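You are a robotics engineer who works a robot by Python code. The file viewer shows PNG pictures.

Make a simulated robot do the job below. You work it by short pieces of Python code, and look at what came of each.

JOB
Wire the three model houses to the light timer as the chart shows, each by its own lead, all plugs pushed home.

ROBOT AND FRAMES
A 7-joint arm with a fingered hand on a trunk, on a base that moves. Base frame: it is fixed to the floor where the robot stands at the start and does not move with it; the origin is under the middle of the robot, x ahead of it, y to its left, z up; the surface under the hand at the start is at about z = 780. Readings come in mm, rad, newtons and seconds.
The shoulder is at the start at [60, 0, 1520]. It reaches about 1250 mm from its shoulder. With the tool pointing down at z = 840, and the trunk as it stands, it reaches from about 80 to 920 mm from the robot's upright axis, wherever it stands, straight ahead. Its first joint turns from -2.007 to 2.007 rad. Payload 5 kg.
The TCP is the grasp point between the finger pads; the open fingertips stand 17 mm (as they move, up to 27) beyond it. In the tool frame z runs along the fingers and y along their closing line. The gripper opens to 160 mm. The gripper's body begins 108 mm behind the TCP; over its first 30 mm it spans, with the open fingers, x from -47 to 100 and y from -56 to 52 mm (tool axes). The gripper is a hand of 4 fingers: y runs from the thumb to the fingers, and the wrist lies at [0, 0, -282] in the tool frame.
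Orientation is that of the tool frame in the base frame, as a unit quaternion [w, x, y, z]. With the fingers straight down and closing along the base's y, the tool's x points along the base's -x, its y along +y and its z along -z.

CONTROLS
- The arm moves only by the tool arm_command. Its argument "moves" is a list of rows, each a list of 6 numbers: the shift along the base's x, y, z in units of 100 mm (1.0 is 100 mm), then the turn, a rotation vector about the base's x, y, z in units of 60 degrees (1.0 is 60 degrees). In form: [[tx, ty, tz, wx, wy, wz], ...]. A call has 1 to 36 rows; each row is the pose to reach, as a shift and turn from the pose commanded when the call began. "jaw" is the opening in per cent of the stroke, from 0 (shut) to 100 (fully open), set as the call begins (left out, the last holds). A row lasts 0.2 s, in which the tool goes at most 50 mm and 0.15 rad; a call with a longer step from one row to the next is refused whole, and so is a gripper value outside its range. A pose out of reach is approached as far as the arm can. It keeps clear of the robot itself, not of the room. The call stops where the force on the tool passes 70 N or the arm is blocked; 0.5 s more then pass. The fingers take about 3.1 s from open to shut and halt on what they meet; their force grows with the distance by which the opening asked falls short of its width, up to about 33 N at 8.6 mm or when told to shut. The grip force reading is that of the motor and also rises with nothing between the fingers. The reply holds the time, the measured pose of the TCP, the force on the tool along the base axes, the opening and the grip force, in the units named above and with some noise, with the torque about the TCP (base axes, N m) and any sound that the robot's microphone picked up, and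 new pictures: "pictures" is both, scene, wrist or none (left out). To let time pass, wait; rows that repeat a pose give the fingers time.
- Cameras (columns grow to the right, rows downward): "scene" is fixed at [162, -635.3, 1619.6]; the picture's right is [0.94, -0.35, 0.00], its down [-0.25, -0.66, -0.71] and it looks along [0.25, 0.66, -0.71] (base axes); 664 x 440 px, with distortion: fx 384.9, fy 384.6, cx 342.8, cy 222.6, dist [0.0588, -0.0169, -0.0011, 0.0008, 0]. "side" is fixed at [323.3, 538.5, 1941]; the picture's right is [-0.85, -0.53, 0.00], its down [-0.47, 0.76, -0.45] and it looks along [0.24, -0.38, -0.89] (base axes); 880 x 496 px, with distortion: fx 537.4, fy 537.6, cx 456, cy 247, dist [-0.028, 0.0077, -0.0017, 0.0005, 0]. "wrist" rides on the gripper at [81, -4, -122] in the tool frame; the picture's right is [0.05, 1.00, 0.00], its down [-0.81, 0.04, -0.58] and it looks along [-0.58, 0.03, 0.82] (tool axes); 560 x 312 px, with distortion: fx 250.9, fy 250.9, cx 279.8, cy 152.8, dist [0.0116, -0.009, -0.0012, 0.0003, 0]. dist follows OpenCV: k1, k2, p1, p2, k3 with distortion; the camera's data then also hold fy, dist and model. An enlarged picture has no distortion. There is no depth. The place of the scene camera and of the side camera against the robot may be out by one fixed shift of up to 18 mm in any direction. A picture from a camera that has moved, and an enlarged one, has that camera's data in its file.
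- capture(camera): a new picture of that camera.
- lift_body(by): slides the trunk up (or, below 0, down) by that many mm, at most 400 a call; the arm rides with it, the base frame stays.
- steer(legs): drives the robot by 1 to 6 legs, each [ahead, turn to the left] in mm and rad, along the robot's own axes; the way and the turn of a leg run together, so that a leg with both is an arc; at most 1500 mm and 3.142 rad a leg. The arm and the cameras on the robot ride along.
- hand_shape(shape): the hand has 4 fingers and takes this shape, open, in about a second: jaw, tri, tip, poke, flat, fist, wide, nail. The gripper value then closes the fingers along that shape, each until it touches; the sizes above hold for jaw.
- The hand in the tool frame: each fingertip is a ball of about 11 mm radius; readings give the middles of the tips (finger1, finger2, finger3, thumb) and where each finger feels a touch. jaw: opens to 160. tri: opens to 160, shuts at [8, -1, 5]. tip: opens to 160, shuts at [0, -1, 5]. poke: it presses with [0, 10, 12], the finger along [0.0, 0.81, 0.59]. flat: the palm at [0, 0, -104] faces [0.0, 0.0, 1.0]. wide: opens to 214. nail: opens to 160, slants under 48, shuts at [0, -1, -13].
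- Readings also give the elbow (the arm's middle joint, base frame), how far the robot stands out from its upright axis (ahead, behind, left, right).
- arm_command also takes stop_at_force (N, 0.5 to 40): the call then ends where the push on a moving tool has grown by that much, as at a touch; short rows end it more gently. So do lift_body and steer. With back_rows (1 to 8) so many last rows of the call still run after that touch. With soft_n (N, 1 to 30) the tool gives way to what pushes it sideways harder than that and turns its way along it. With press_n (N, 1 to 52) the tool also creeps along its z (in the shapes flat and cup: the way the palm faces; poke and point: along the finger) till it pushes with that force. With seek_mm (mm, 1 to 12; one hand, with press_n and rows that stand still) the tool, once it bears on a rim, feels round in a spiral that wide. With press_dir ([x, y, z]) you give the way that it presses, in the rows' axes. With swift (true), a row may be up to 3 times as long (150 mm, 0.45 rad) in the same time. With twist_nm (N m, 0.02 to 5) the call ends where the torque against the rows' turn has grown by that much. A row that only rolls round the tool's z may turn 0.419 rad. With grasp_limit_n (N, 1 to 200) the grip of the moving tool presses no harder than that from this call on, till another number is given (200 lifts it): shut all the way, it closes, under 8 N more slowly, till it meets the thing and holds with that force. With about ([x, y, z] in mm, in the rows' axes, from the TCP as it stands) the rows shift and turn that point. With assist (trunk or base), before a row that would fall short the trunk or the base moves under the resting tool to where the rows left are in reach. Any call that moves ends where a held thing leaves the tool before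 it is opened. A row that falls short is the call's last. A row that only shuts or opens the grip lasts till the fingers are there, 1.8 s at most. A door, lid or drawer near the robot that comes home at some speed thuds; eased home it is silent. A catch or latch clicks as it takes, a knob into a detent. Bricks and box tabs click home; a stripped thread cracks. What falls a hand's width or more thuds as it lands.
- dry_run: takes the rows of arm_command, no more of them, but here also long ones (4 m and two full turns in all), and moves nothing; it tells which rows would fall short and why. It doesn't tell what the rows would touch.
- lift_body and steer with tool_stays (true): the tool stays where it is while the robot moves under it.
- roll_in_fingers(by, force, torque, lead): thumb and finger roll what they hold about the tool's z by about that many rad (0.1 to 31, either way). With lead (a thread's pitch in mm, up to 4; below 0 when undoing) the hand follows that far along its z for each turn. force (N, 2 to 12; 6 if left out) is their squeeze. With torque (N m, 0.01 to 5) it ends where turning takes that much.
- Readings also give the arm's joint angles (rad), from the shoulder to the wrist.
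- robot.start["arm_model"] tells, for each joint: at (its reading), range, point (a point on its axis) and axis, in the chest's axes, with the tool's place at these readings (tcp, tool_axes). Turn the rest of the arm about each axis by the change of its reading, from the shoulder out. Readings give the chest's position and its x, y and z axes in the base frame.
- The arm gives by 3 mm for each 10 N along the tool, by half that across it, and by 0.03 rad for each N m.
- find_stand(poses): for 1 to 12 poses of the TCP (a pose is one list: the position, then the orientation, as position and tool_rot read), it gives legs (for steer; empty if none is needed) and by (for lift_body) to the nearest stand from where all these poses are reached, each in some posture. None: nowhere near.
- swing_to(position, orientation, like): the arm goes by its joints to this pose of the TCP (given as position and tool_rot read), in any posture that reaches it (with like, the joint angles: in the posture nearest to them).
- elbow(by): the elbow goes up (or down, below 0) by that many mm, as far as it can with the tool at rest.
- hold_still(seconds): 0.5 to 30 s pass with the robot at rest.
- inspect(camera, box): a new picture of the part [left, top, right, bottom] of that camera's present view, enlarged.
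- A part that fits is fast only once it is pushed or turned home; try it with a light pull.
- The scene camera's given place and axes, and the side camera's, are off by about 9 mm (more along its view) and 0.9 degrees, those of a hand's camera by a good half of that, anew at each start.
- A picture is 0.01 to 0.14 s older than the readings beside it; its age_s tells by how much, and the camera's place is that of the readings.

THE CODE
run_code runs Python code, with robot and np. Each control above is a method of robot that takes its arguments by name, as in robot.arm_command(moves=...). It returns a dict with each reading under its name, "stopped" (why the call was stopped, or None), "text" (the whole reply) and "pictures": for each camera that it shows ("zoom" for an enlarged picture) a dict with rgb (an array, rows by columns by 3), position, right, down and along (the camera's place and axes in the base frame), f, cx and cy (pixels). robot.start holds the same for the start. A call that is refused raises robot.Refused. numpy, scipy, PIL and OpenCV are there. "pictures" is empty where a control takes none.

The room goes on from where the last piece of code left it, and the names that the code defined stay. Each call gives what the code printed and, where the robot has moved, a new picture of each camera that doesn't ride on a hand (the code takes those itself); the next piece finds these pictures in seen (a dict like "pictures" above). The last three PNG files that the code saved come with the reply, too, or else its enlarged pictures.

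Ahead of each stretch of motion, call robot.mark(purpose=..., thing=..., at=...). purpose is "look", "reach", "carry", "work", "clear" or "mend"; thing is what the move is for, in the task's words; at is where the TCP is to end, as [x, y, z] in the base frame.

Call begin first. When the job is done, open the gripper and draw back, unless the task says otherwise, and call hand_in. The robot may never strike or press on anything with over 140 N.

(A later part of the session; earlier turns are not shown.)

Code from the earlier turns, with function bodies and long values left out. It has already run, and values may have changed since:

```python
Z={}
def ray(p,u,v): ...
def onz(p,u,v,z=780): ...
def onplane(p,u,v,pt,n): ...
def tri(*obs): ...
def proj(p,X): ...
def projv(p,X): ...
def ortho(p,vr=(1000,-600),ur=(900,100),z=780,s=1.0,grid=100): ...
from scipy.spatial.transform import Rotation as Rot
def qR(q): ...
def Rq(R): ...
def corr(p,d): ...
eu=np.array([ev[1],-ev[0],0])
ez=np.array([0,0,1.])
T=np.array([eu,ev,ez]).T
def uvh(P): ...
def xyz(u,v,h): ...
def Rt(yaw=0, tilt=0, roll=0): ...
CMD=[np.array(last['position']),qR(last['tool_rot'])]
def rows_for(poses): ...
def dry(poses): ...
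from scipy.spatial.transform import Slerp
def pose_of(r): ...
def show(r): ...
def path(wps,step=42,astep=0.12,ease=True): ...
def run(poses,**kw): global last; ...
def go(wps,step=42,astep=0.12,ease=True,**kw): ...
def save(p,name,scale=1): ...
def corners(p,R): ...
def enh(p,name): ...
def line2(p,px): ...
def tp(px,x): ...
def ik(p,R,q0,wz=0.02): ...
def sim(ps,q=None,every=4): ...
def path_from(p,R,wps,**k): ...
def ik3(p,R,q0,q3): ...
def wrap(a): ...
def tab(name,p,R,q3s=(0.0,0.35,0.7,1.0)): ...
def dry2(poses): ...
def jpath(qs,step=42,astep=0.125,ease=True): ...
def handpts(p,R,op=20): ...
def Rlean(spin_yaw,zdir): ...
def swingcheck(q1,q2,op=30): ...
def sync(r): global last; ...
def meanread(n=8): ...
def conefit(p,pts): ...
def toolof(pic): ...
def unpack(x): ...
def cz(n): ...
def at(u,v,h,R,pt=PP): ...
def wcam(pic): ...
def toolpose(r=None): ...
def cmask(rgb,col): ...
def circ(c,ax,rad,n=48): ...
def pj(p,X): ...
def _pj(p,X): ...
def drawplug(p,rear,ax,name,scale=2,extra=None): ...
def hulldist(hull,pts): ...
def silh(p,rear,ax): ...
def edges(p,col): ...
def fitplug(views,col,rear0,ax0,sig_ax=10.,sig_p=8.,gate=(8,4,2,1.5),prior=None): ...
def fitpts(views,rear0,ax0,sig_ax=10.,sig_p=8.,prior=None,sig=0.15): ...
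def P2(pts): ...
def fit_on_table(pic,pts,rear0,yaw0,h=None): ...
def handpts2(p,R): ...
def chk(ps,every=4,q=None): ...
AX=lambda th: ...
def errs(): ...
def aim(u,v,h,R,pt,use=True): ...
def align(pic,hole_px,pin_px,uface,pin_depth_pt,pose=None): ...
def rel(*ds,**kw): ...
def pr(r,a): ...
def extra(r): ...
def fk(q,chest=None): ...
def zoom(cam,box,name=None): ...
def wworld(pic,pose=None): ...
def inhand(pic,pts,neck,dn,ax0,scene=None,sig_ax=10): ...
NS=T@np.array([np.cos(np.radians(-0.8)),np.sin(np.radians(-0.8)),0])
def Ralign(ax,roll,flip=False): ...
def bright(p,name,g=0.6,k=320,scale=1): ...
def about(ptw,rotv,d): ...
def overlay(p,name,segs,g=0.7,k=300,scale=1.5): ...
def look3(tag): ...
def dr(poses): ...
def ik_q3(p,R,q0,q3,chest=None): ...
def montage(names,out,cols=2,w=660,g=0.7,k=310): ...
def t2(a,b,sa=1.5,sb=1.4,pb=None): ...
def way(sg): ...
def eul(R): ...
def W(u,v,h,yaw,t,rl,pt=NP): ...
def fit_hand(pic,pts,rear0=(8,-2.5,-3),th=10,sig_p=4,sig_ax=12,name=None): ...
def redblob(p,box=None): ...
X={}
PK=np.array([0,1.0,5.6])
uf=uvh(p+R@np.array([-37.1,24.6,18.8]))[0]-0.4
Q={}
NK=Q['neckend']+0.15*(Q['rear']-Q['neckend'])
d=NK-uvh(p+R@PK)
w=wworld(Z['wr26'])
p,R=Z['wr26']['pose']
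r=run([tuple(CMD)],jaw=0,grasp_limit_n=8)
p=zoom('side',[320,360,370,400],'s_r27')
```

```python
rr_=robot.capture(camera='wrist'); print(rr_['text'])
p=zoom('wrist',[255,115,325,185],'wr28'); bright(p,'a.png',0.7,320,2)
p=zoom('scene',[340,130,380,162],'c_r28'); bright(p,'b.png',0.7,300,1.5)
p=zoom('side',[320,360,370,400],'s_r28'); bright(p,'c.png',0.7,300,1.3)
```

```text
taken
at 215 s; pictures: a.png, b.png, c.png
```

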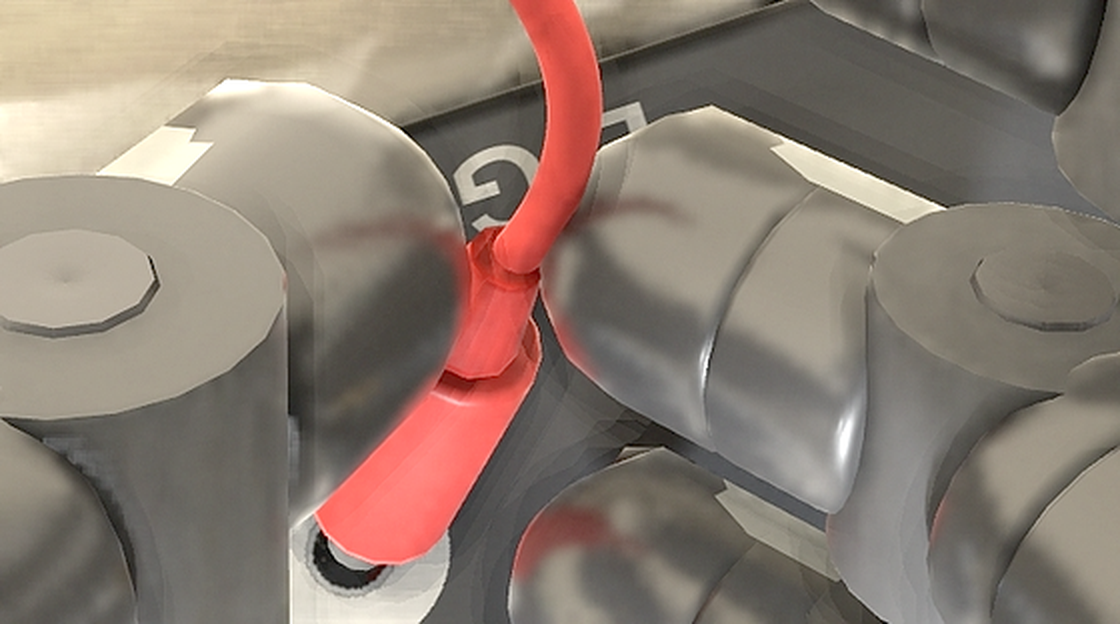

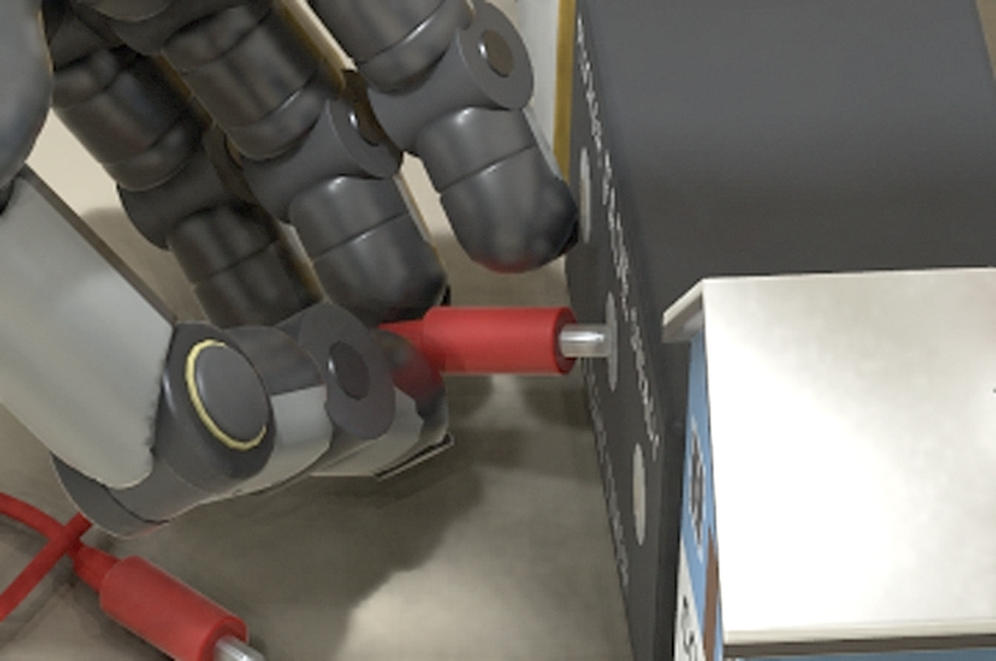

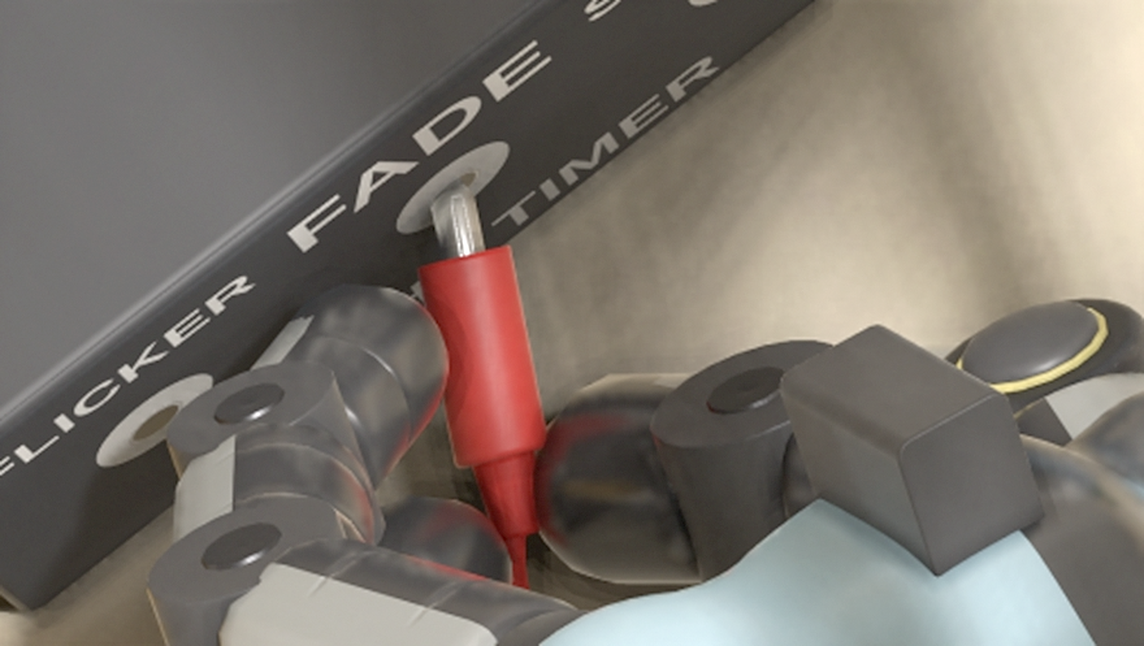

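```python
robot.mark(purpose='mend',thing='red plug, straighten it in its rest',at=list(CMD[0]+T@np.array([-2,-18,11.])))
p0,R0_=CMD
ps=[(p0,R0_),(p0,R0_),(p0+T@np.array([0.2,-0.5,1.2]),R0_),(p0+T@np.array([0,-3,3.5]),R0_),(p0+T@np.array([-0.6,-6,5.3]),R0_)]
r=run(ps); print(extra(r))
p=zoom('wrist',[255,115,325,185],'wr29'); bright(p,'a.png',0.7,320,2)
p=zoom('scene',[340,130,380,162],'c_r29'); bright(p,'b.png',0.7,300,1.5)
p=zoom('side',[320,360,370,400],'s_r29'); bright(p,'c.png',0.7,300,1.3)
```

```text
t 216.8 stop None uvh [468.3 624.3  34.7] F [-3.1  1.1  3.2] Tq [0.12 0.08 0.03] open 0.0 ff 0.1 q [-0.408, 1.587, 0.597, 1.583, 0.798, -1.173, -1.667] elbow [417. 361. 618.]
   cmd-meas [ 0.4  0.9 -0.9] [-0.43 -0.42 -0.27]
['fingertips: [[30.2, 9.6, 7.3], [-0.1, 11.2, 7.1], [-30.3, 4.0, 7.4], [0.0, -15.1, 5.6]]', 'touch: [[37.1, 7.6, 19.6], [0.4, 2.5, 8.0], [-24.7, 2.5, 18.7], [-3.2, -5.9, 8.8]]']
at 217 s; pictures: scene, side, a.png, b.png, c.png
```

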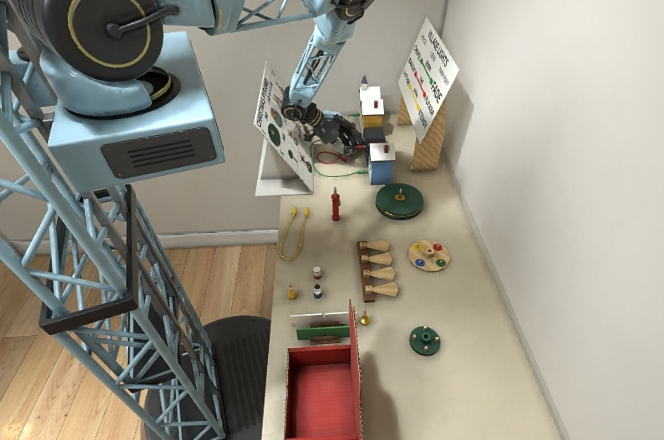

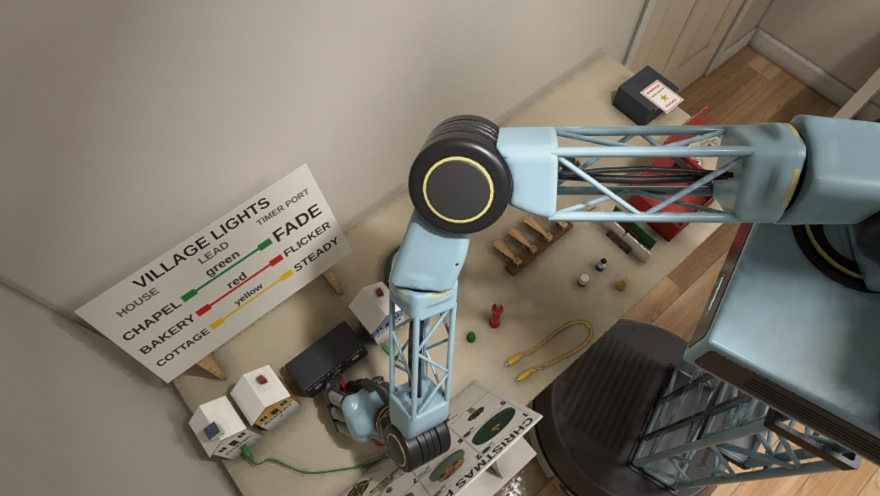

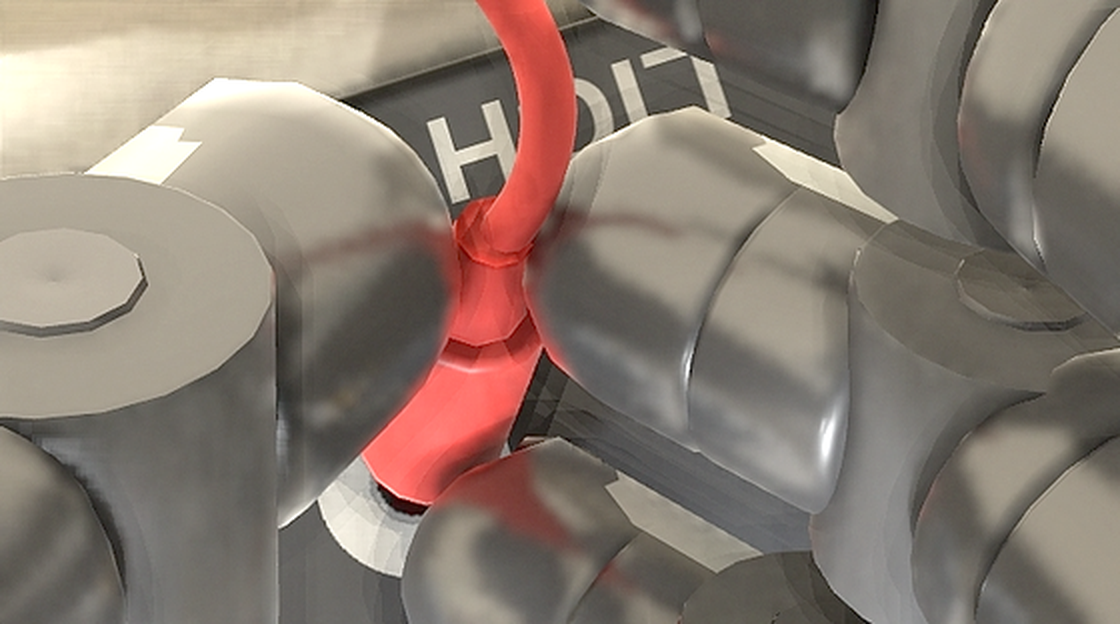

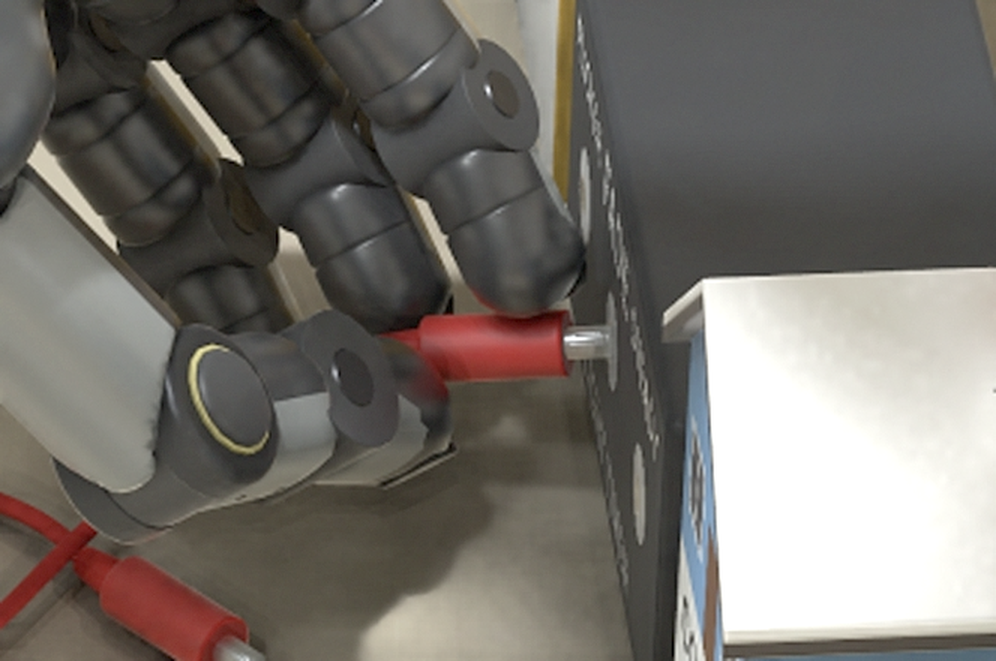

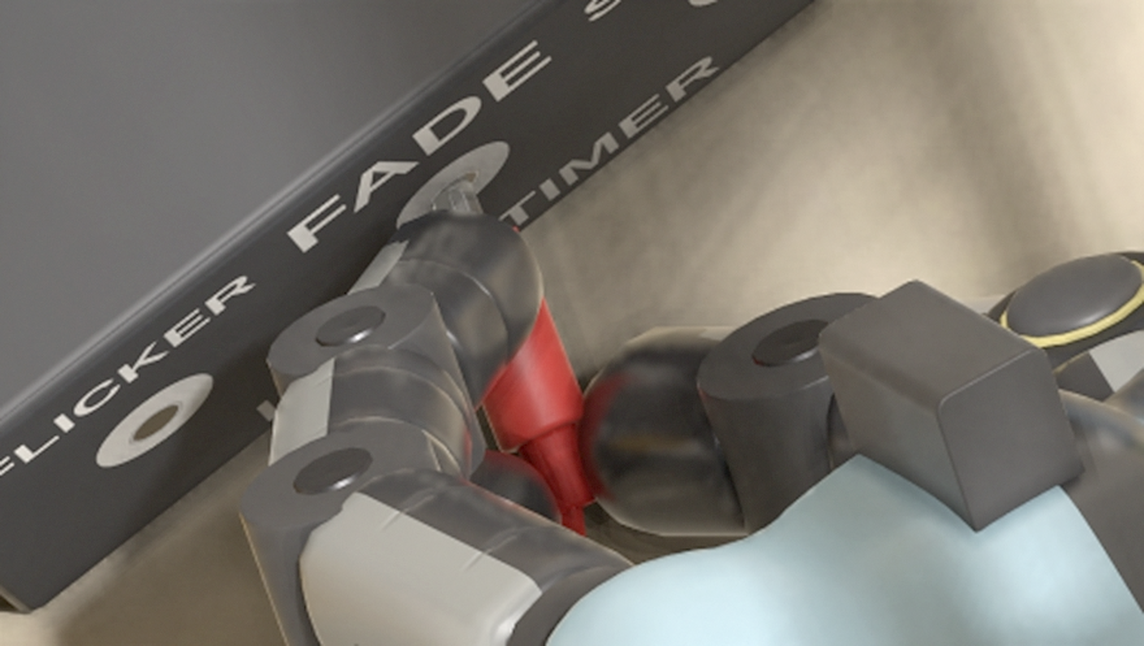

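```python
c_=cz('c_r29'); s_=cz('s_r29'); w=wworld(Z['wr29']); p,R=Z['wr29']['pose']
HFA=np.array([511.0,613.5,37.6])
P,res=tri((c_,420/1.5,348/1.5),(s_,536/1.3,432/1.3)); rr0=uvh(P)-X['hole']+HFA; print('rear',rr0.round(1),res)
for n,px,u_ in (('hole',(398,497),511),('neckend',(492,232),rr0[0]-9.3),('rear',(478,300),rr0[0])):
    Q[n]=uvh(onplane(w,*P2(px),xyz(u_,0,0),eu)); print(n,Q[n].round(1),(R.T@(xyz(*Q[n])-p)).round(1))
print(uvh(p+R@PK).round(1))
```

```text
rear [478.9 623.7  31.5] [1.6614072208712816, 1.661407220871261]
hole [511.  611.3  38. ] [-36.2  -6.7  25.7]
neckend [469.6 624.8  28.8] [ 3.4 -1.   6. ]
rear [478.9 622.6  30.9] [-5.3 -1.5 10.5]
[471.9 625.6  31.8]
at 217 s; pictures: none, as the robot has not moved
```

```python
PKc=np.array([0,-1.5,7.0]); p0,R0_=CMD; pw=p0+R0_@PKc
R1=Rt(-0.8,43,22)@(Rt(-6,42,18).T@R0_) if False else (Rt(-0.8,43,22)@Rt(-6,42,18).T)@R0_
sl=Slerp([0,1],Rot.from_matrix([R0_,R1]))
def pk(d,s): Rs_=sl(s).as_matrix(); return (pw+T@np.array(d,float)-Rs_@PKc,Rs_)
ps=[pk((-0.5,-3,2.4),.25),pk((-1.1,-6.2,4.8),.5),pk((-1.6,-9.4,7.1),.75),pk((-1.9,-12.6,9.2),1),pk((-0.8,-12.8,9.2),1),pk((0.4,-12.8,9.2),1)]
r=run(ps); print(extra(r))
p=zoom('wrist',[255,115,325,185],'wr30'); bright(p,'a.png',0.7,320,2)
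p=zoom('scene',[340,130,380,162],'c_r30'); bright(p,'b.png',0.7,300,1.5)
p=zoom('side',[320,360,370,400],'s_r30'); bright(p,'c.png',0.7,300,1.3)
```

```text
t 218.6 stop None uvh [466.5 610.1  45.3] F [-4.7 -0.9  0.5] Tq [-0.01  0.01  0.04] open 0.0 ff 7.8 q [-0.377, 1.562, 0.557, 1.682, 0.646, -1.18, -1.569] elbow [428. 352. 633.]
   cmd-meas [ 2.5  1.6 -2.4] [ 0.21 -0.34 -0.1 ]
['fingertips: [[29.9, 6.0, 5.2], [-0.2, 13.0, 7.1], [-30.6, 0.0, 5.6], [0.4, -11.8, 4.1]]', 'touch: [-, [-0.5, 5.1, 7.3], -, [0.5, -2.6, 6.0]]']
at 219 s; pictures: scene, side, a.png, b.png, c.png
```

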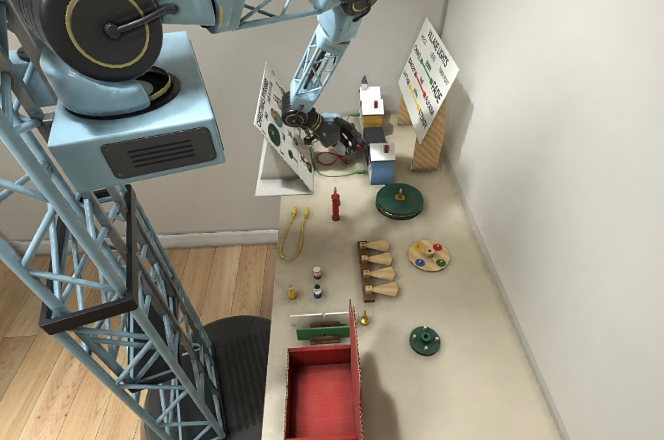

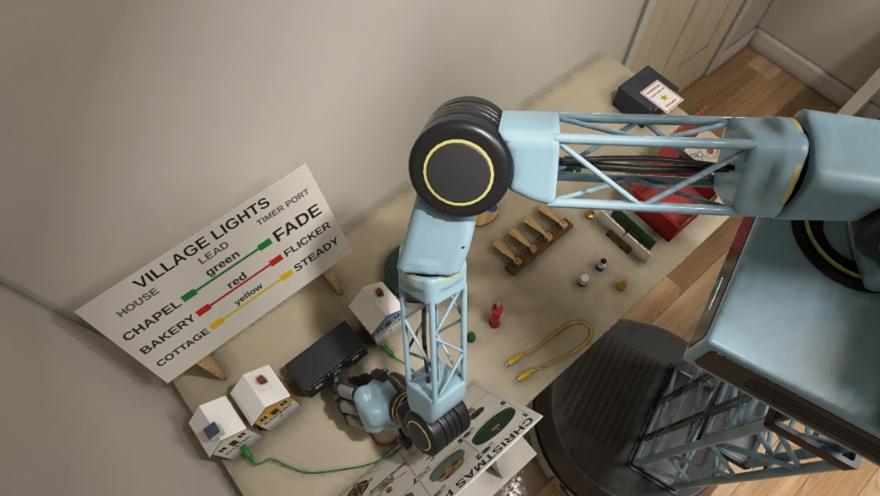

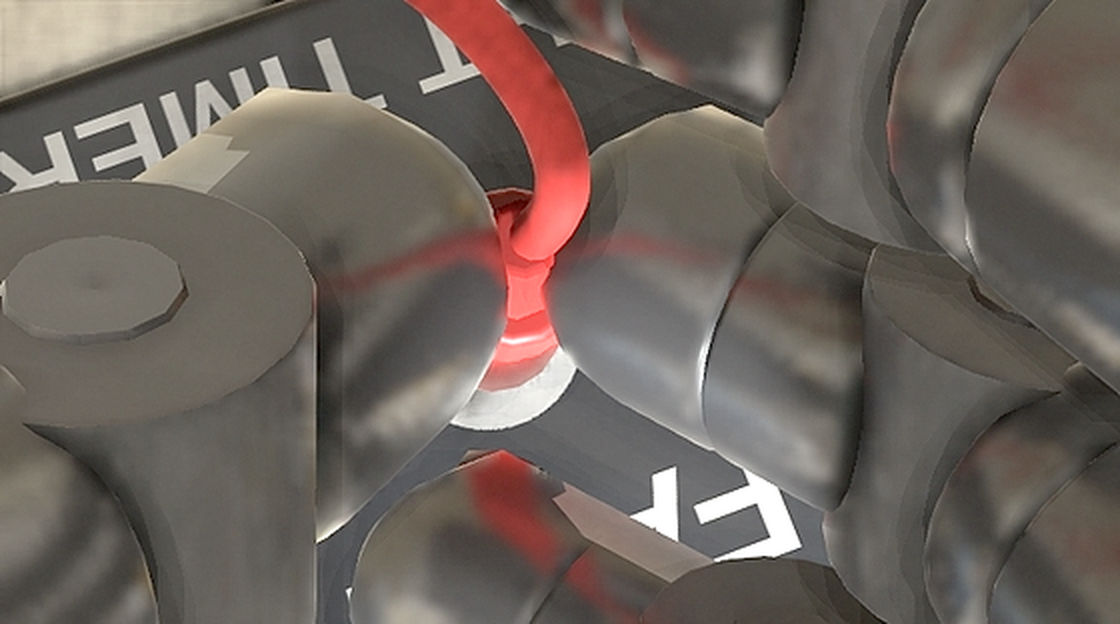

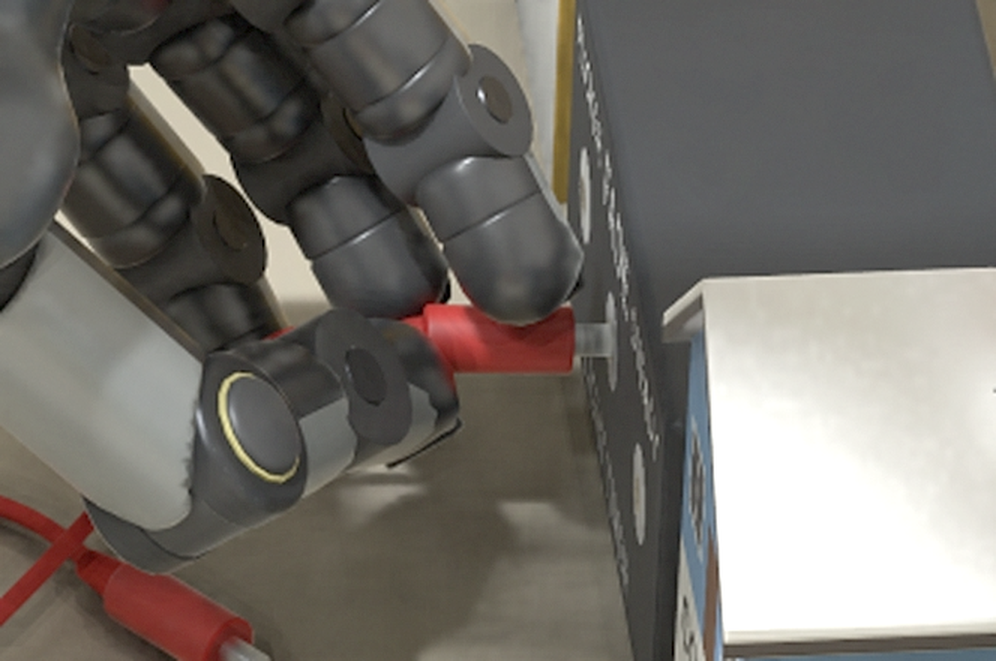

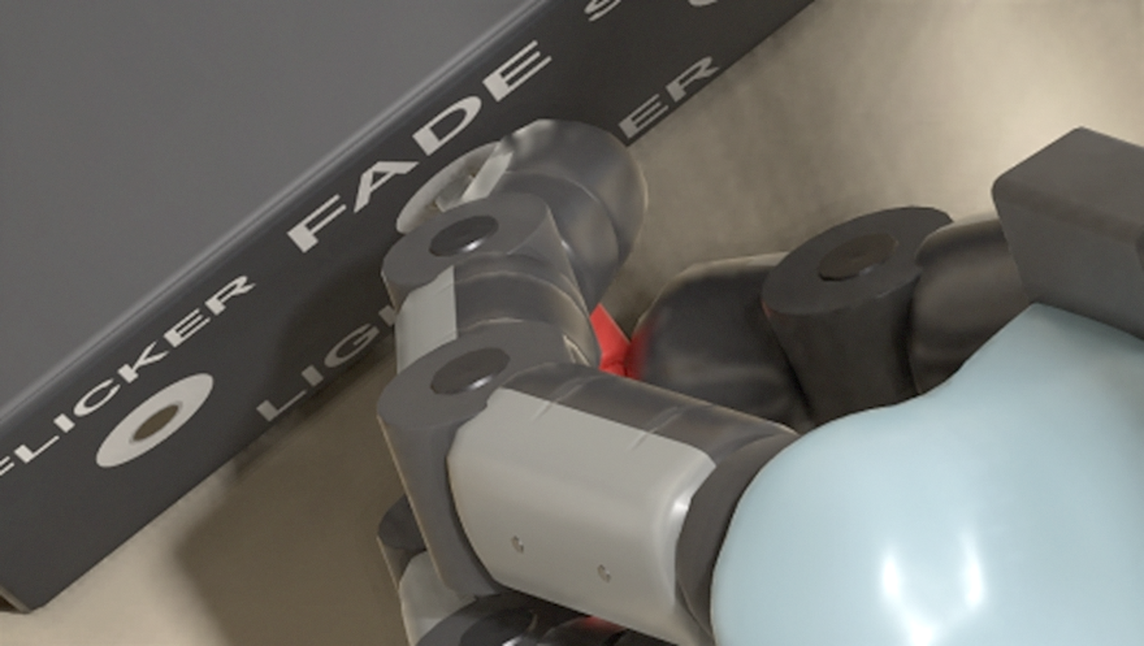

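```python
P_IN=CMD[0]-NS*2.5; IN_ref=toolpose()
robot.mark(purpose='carry',thing='red plug to the bakery',at=list(P_IN+T@np.array([-6,137,0])))
ps=[(P_IN+T@np.array(d,float),CMD[1]) for d in ((0,0,0),(-2.5,0,0.1),(-5,0,0.2),(-8,0,0.3))]
r=run(ps,grasp_limit_n=9); print(extra(r))
p=zoom('wrist',[255,115,325,185],'wr31'); bright(p,'a.png',0.7,320,2)
p=zoom('scene',[340,130,380,162],'c_r31'); bright(p,'b.png',0.7,300,1.5)
p=zoom('side',[320,360,370,400],'s_r31'); bright(p,'c.png',0.7,300,1.3)
```

```text
t 219.8 stop None uvh [456.4 610.9  43.4] F [ 0.1 -0.6  0.5] Tq [-0.02  0.04 -0.02] open 0.0 ff 4.1 q [-0.389, 1.566, 0.56, 1.689, 0.651, -1.196, -1.559] elbow [428. 352. 629.]
   cmd-meas [ 2.1  0.8 -0.2] [ 0.21 -0.34 -0.1 ]
['fingertips: [[29.6, 4.0, 6.0], [-0.2, 13.0, 7.1], [-30.6, 0.0, 5.6], [0.4, -11.8, 4.1]]', 'touch: [-, [0.6, 4.9, 8.3], -, [0.8, -1.5, 7.1]]']
at 220 s; pictures: scene, side, a.png, b.png, c.png
```

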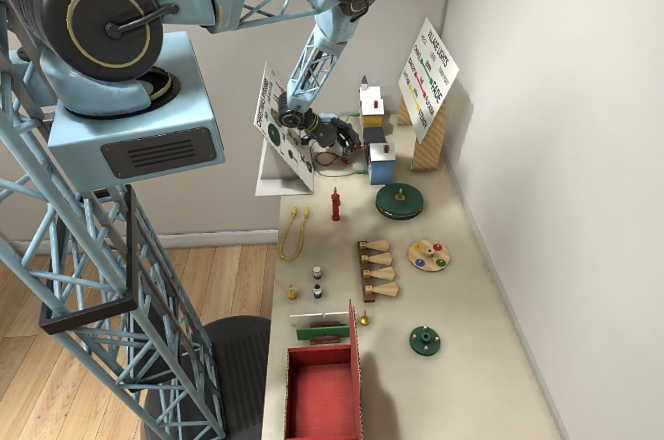

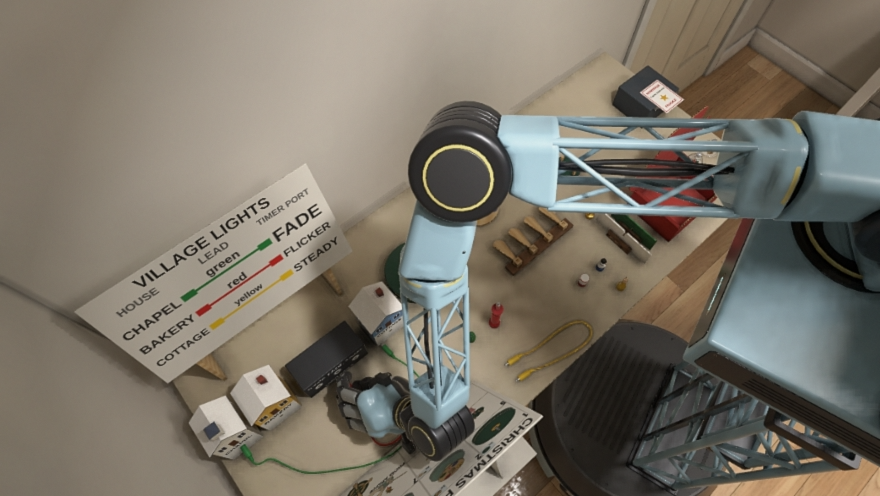

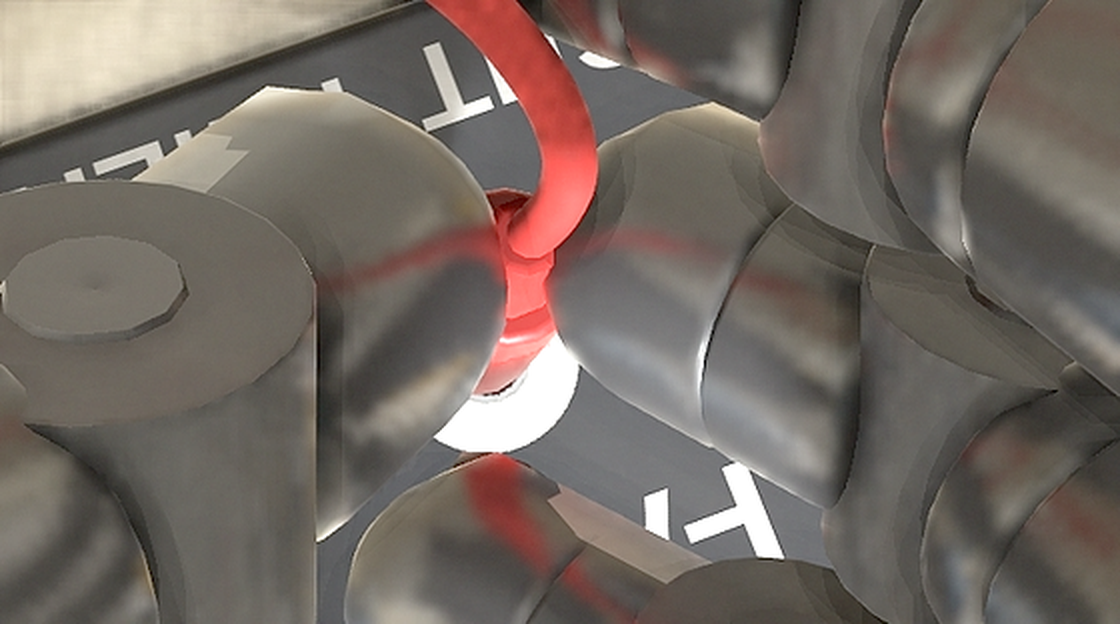

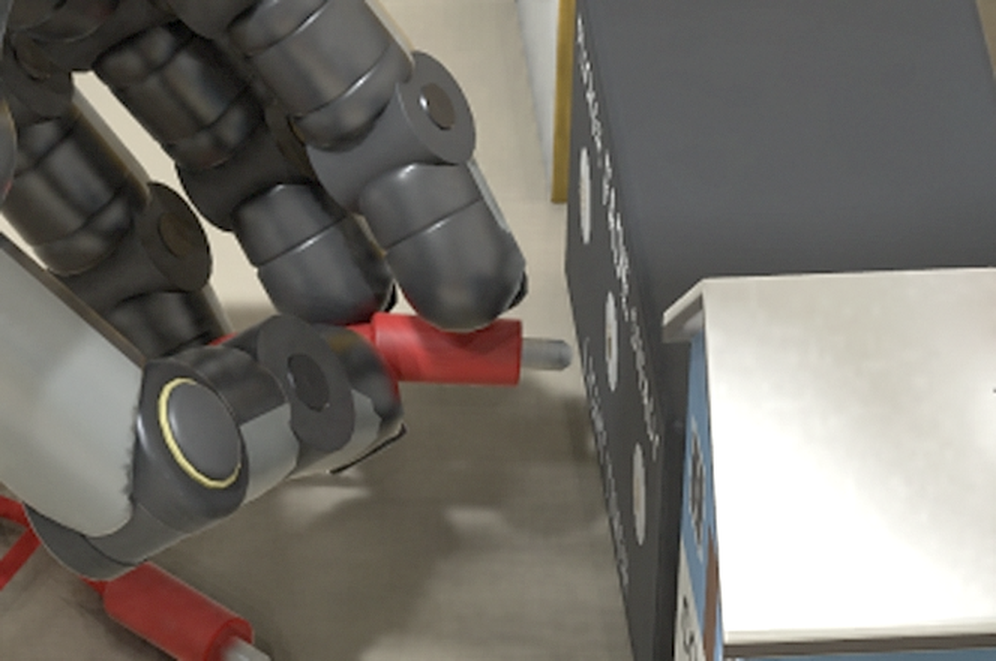

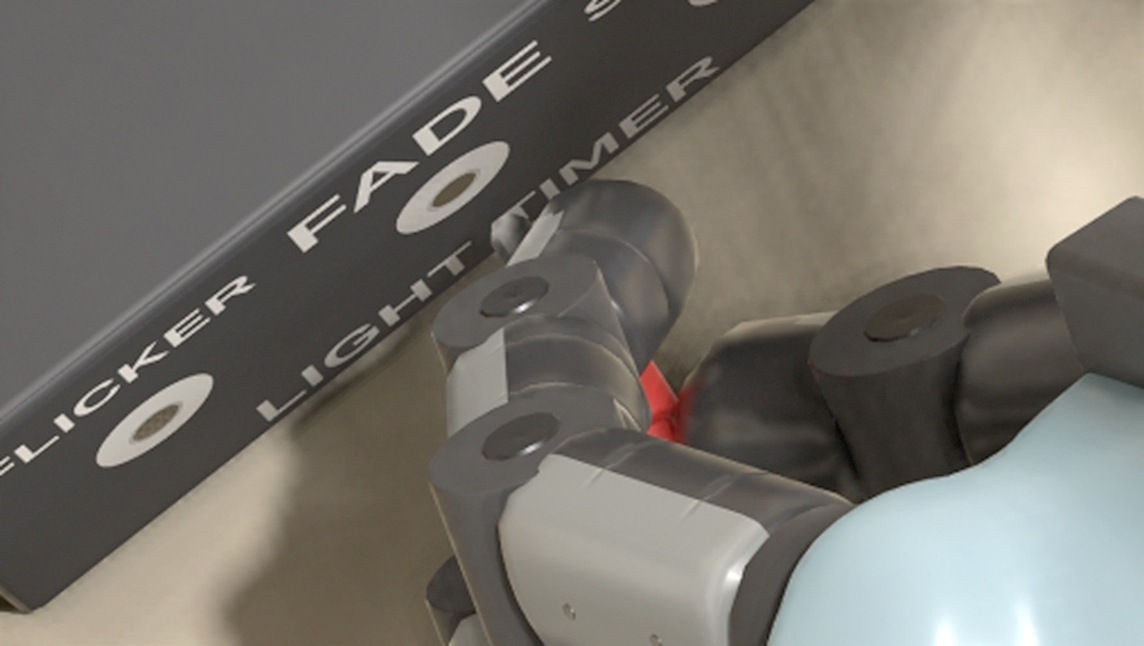

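```python
c_=cz('c_r31'); s_=cz('s_r31')
hF,res=tri((c_,613/1.5,342/1.5),(s_,453/1.3,188/1.3)); pb,res2=tri((c_,556/1.5,355/1.5),(s_,512/1.3,238/1.3))
print((T.T@(hF-pb)).round(1),np.round(res,1),np.round(res2,1))
hB,res=tri((cz('c_r21'),589/1.5,290/1.5),(cz('s_r21'),531/1.3,219/1.3)); print(uvh(hB).round(1),(T.T@(hB-hF)).round(1),np.round(res,1))
d=T.T@(hF-pb)+np.array([T.T@(hB-hF)][0])*[1,0.989,1]-np.array([6.0,0,0]); print(d)
p0,R0_=CMD
r=go([(p0+T@np.array([0,d[1]*0.5,4.]),R0_),(p0+T@d,R0_)],step=30,jaw=0,grasp_limit_n=10); print(extra(r))
p=zoom('wrist',[255,115,325,185],'wr32'); bright(p,'a.png',0.7,320,2)
p=zoom('scene',[343,116,373,140],'c_r32'); bright(p,'b.png',0.7,300,1.5)
p=zoom('side',[262,402,306,442],'s_r32'); bright(p,'c.png',0.7,300,1.3)
```

```text
[10.2  2.   0.7] [0.7 0.7] [0.7 0.7]
[512.9 755.3  30. ] [  1.3 139.3  -2. ] [1.2 1.2]
[  5.53 139.84  -1.27]
t 221.4 stop None uvh [461.9 751.3  42.5] F [-0.1 -0.6  0.2] Tq [ 0.   -0.04  0.01] open 0.0 ff 4.2 q [-0.538, 1.625, 0.634, 1.323, 0.838, -1.075, -1.796] elbow [368. 402. 594.]
   cmd-meas [ 2.1  0.3 -0.6] [ 0.33 -0.26 -0.04]
['fingertips: [[31.1, 2.9, 5.1], [0.0, 13.6, 8.1], [-30.1, -1.0, 4.9], [-0.4, -11.1, 4.0]]', 'touch: [-, [0.1, 4.8, 8.6], -, [0.8, -0.9, 7.6]]']
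at 221 s; pictures: scene, side, a.png, b.png, c.png
```

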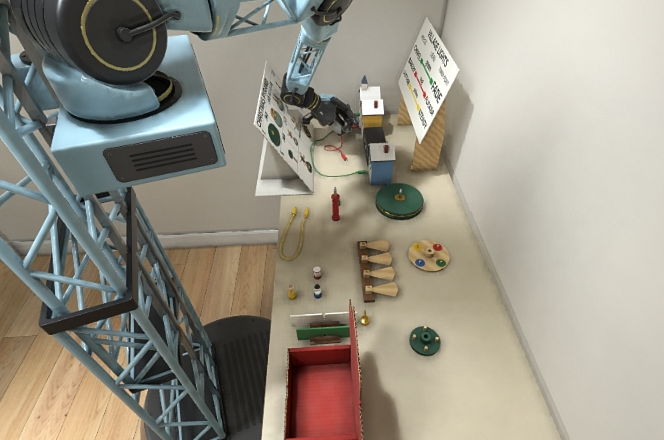

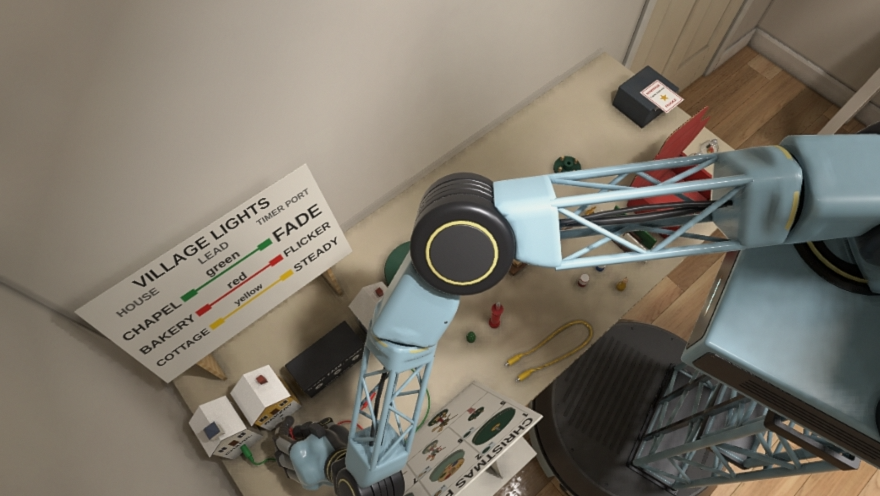

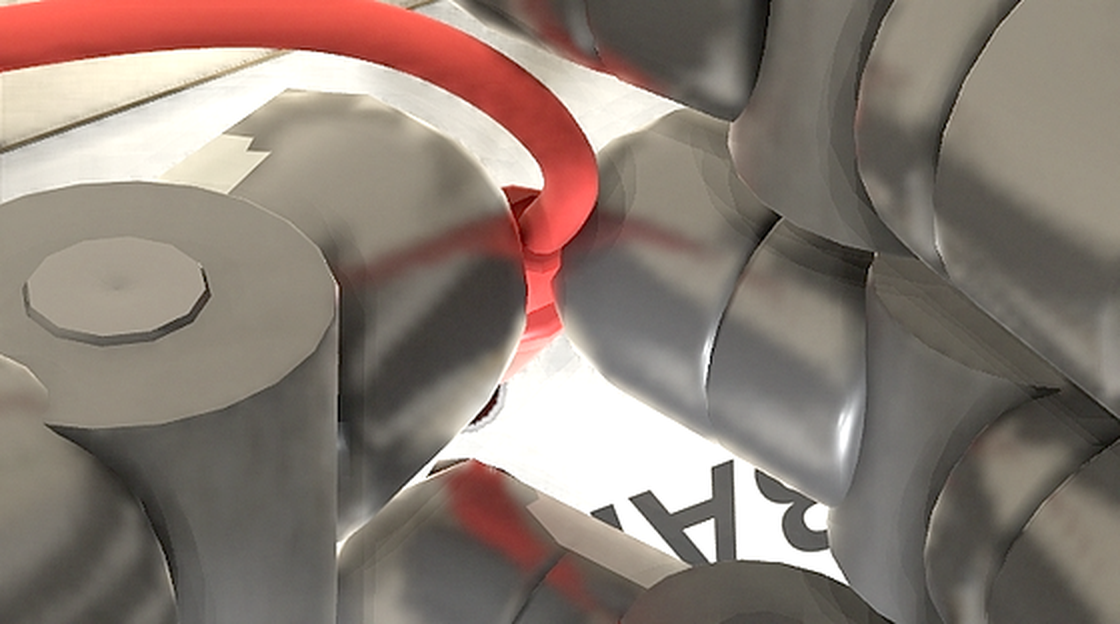

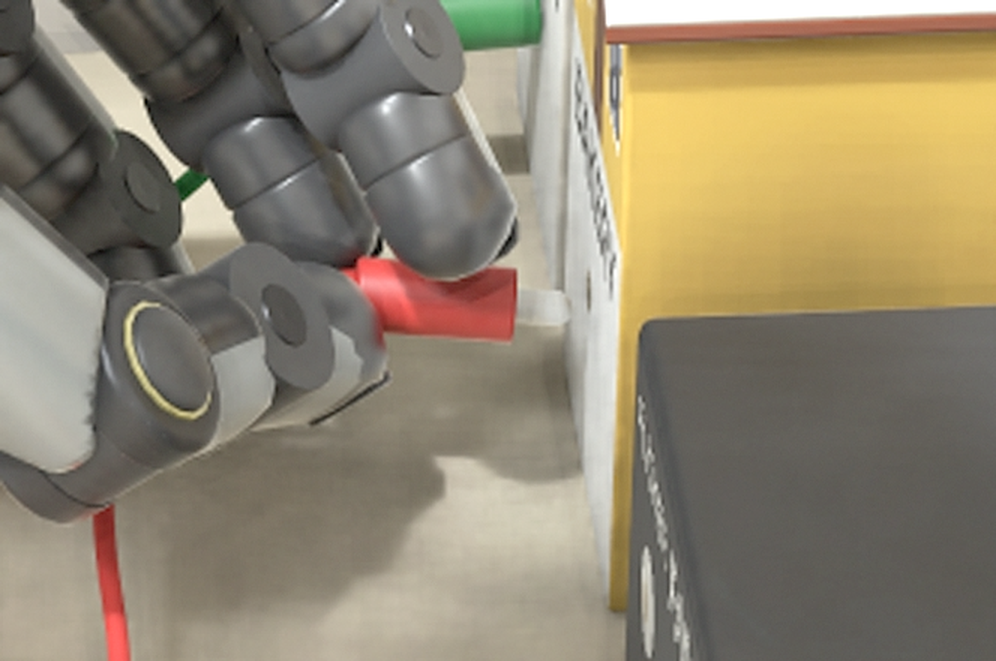

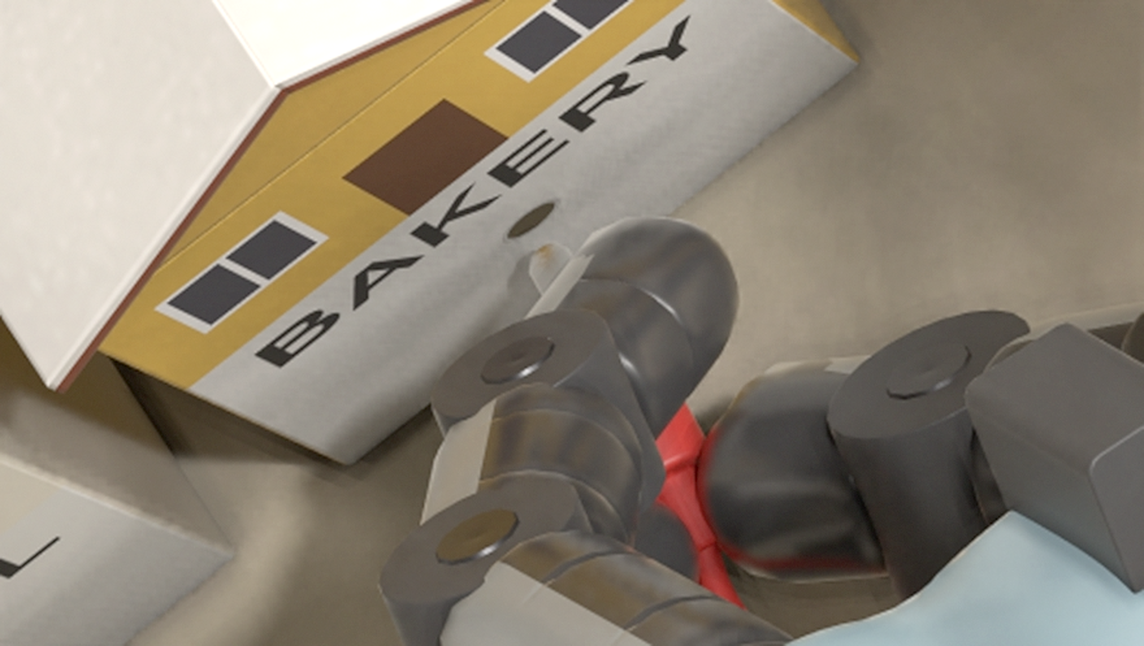

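```python
c_=cz('c_r32'); s_=cz('s_r32')
pb,res2=tri((c_,553/1.5,309/1.5),(s_,550/1.3,265/1.3)); d=T.T@(hB-pb); print(d.round(1),np.round(res2,1))
rr1,res=tri((c_,361/1.5,293/1.5),(s_,660/1.3,450/1.3)); a=T.T@(pb-rr1); print(a.round(1),np.degrees(np.arctan2(a[1],a[0])).round(1),np.degrees(np.arctan2(a[2],a[0])).round(1))
p0,R0_=CMD
ps=[(p0+T@np.array([1.0,d[1],d[2]+0.3]),R0_),(p0+T@np.array([d[0]-2.8,d[1],d[2]+0.3]),R0_),(p0+T@np.array([d[0]-1,d[1],d[2]+0.3]),R0_),(p0+T@np.array([d[0]+0.8,d[1],d[2]]),R0_),(p0+T@np.array([d[0]+2.6,d[1],d[2]-1.0]),R0_)]
r=run(ps); print(extra(r))
def lookB(t):
    p=zoom('wrist',[255,115,325,185],'wr'+t); bright(p,'a.png',0.7,300,2)
    p=zoom('scene',[343,116,373,140],'c_r'+t); bright(p,'b.png',0.7,300,1.5)
    p=zoom('side',[262,402,306,442],'s_r'+t); bright(p,'c.png',0.7,300,1.3)
lookB('33')
```

```text
[ 5.3 -1.8  4.3] [1.4 1.4]
[30.5 -1.1 -4.3] -2.0 -8.0
t 222.9 stop None uvh [468.6 749.7  46.3] F [-4.   0.8  0.2] Tq [0.04 0.   0.  ] open 0.0 ff 9.4 q [-0.527, 1.614, 0.63, 1.332, 0.836, -1.065, -1.798] elbow [375. 401. 599.]
   cmd-meas [ 3.4  0.  -1.1] [ 0.19 -0.48 -0.14]
['fingertips: [[29.4, 2.1, 4.8], [0.0, 13.6, 8.1], [-30.1, -1.0, 4.9], [0.4, -11.6, 3.4]]', 'touch: [-, [0.3, 5.7, 7.8], -, [0.6, -1.4, 7.3]]']
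at 223 s; pictures: scene, side, a.png, b.png, c.png
```

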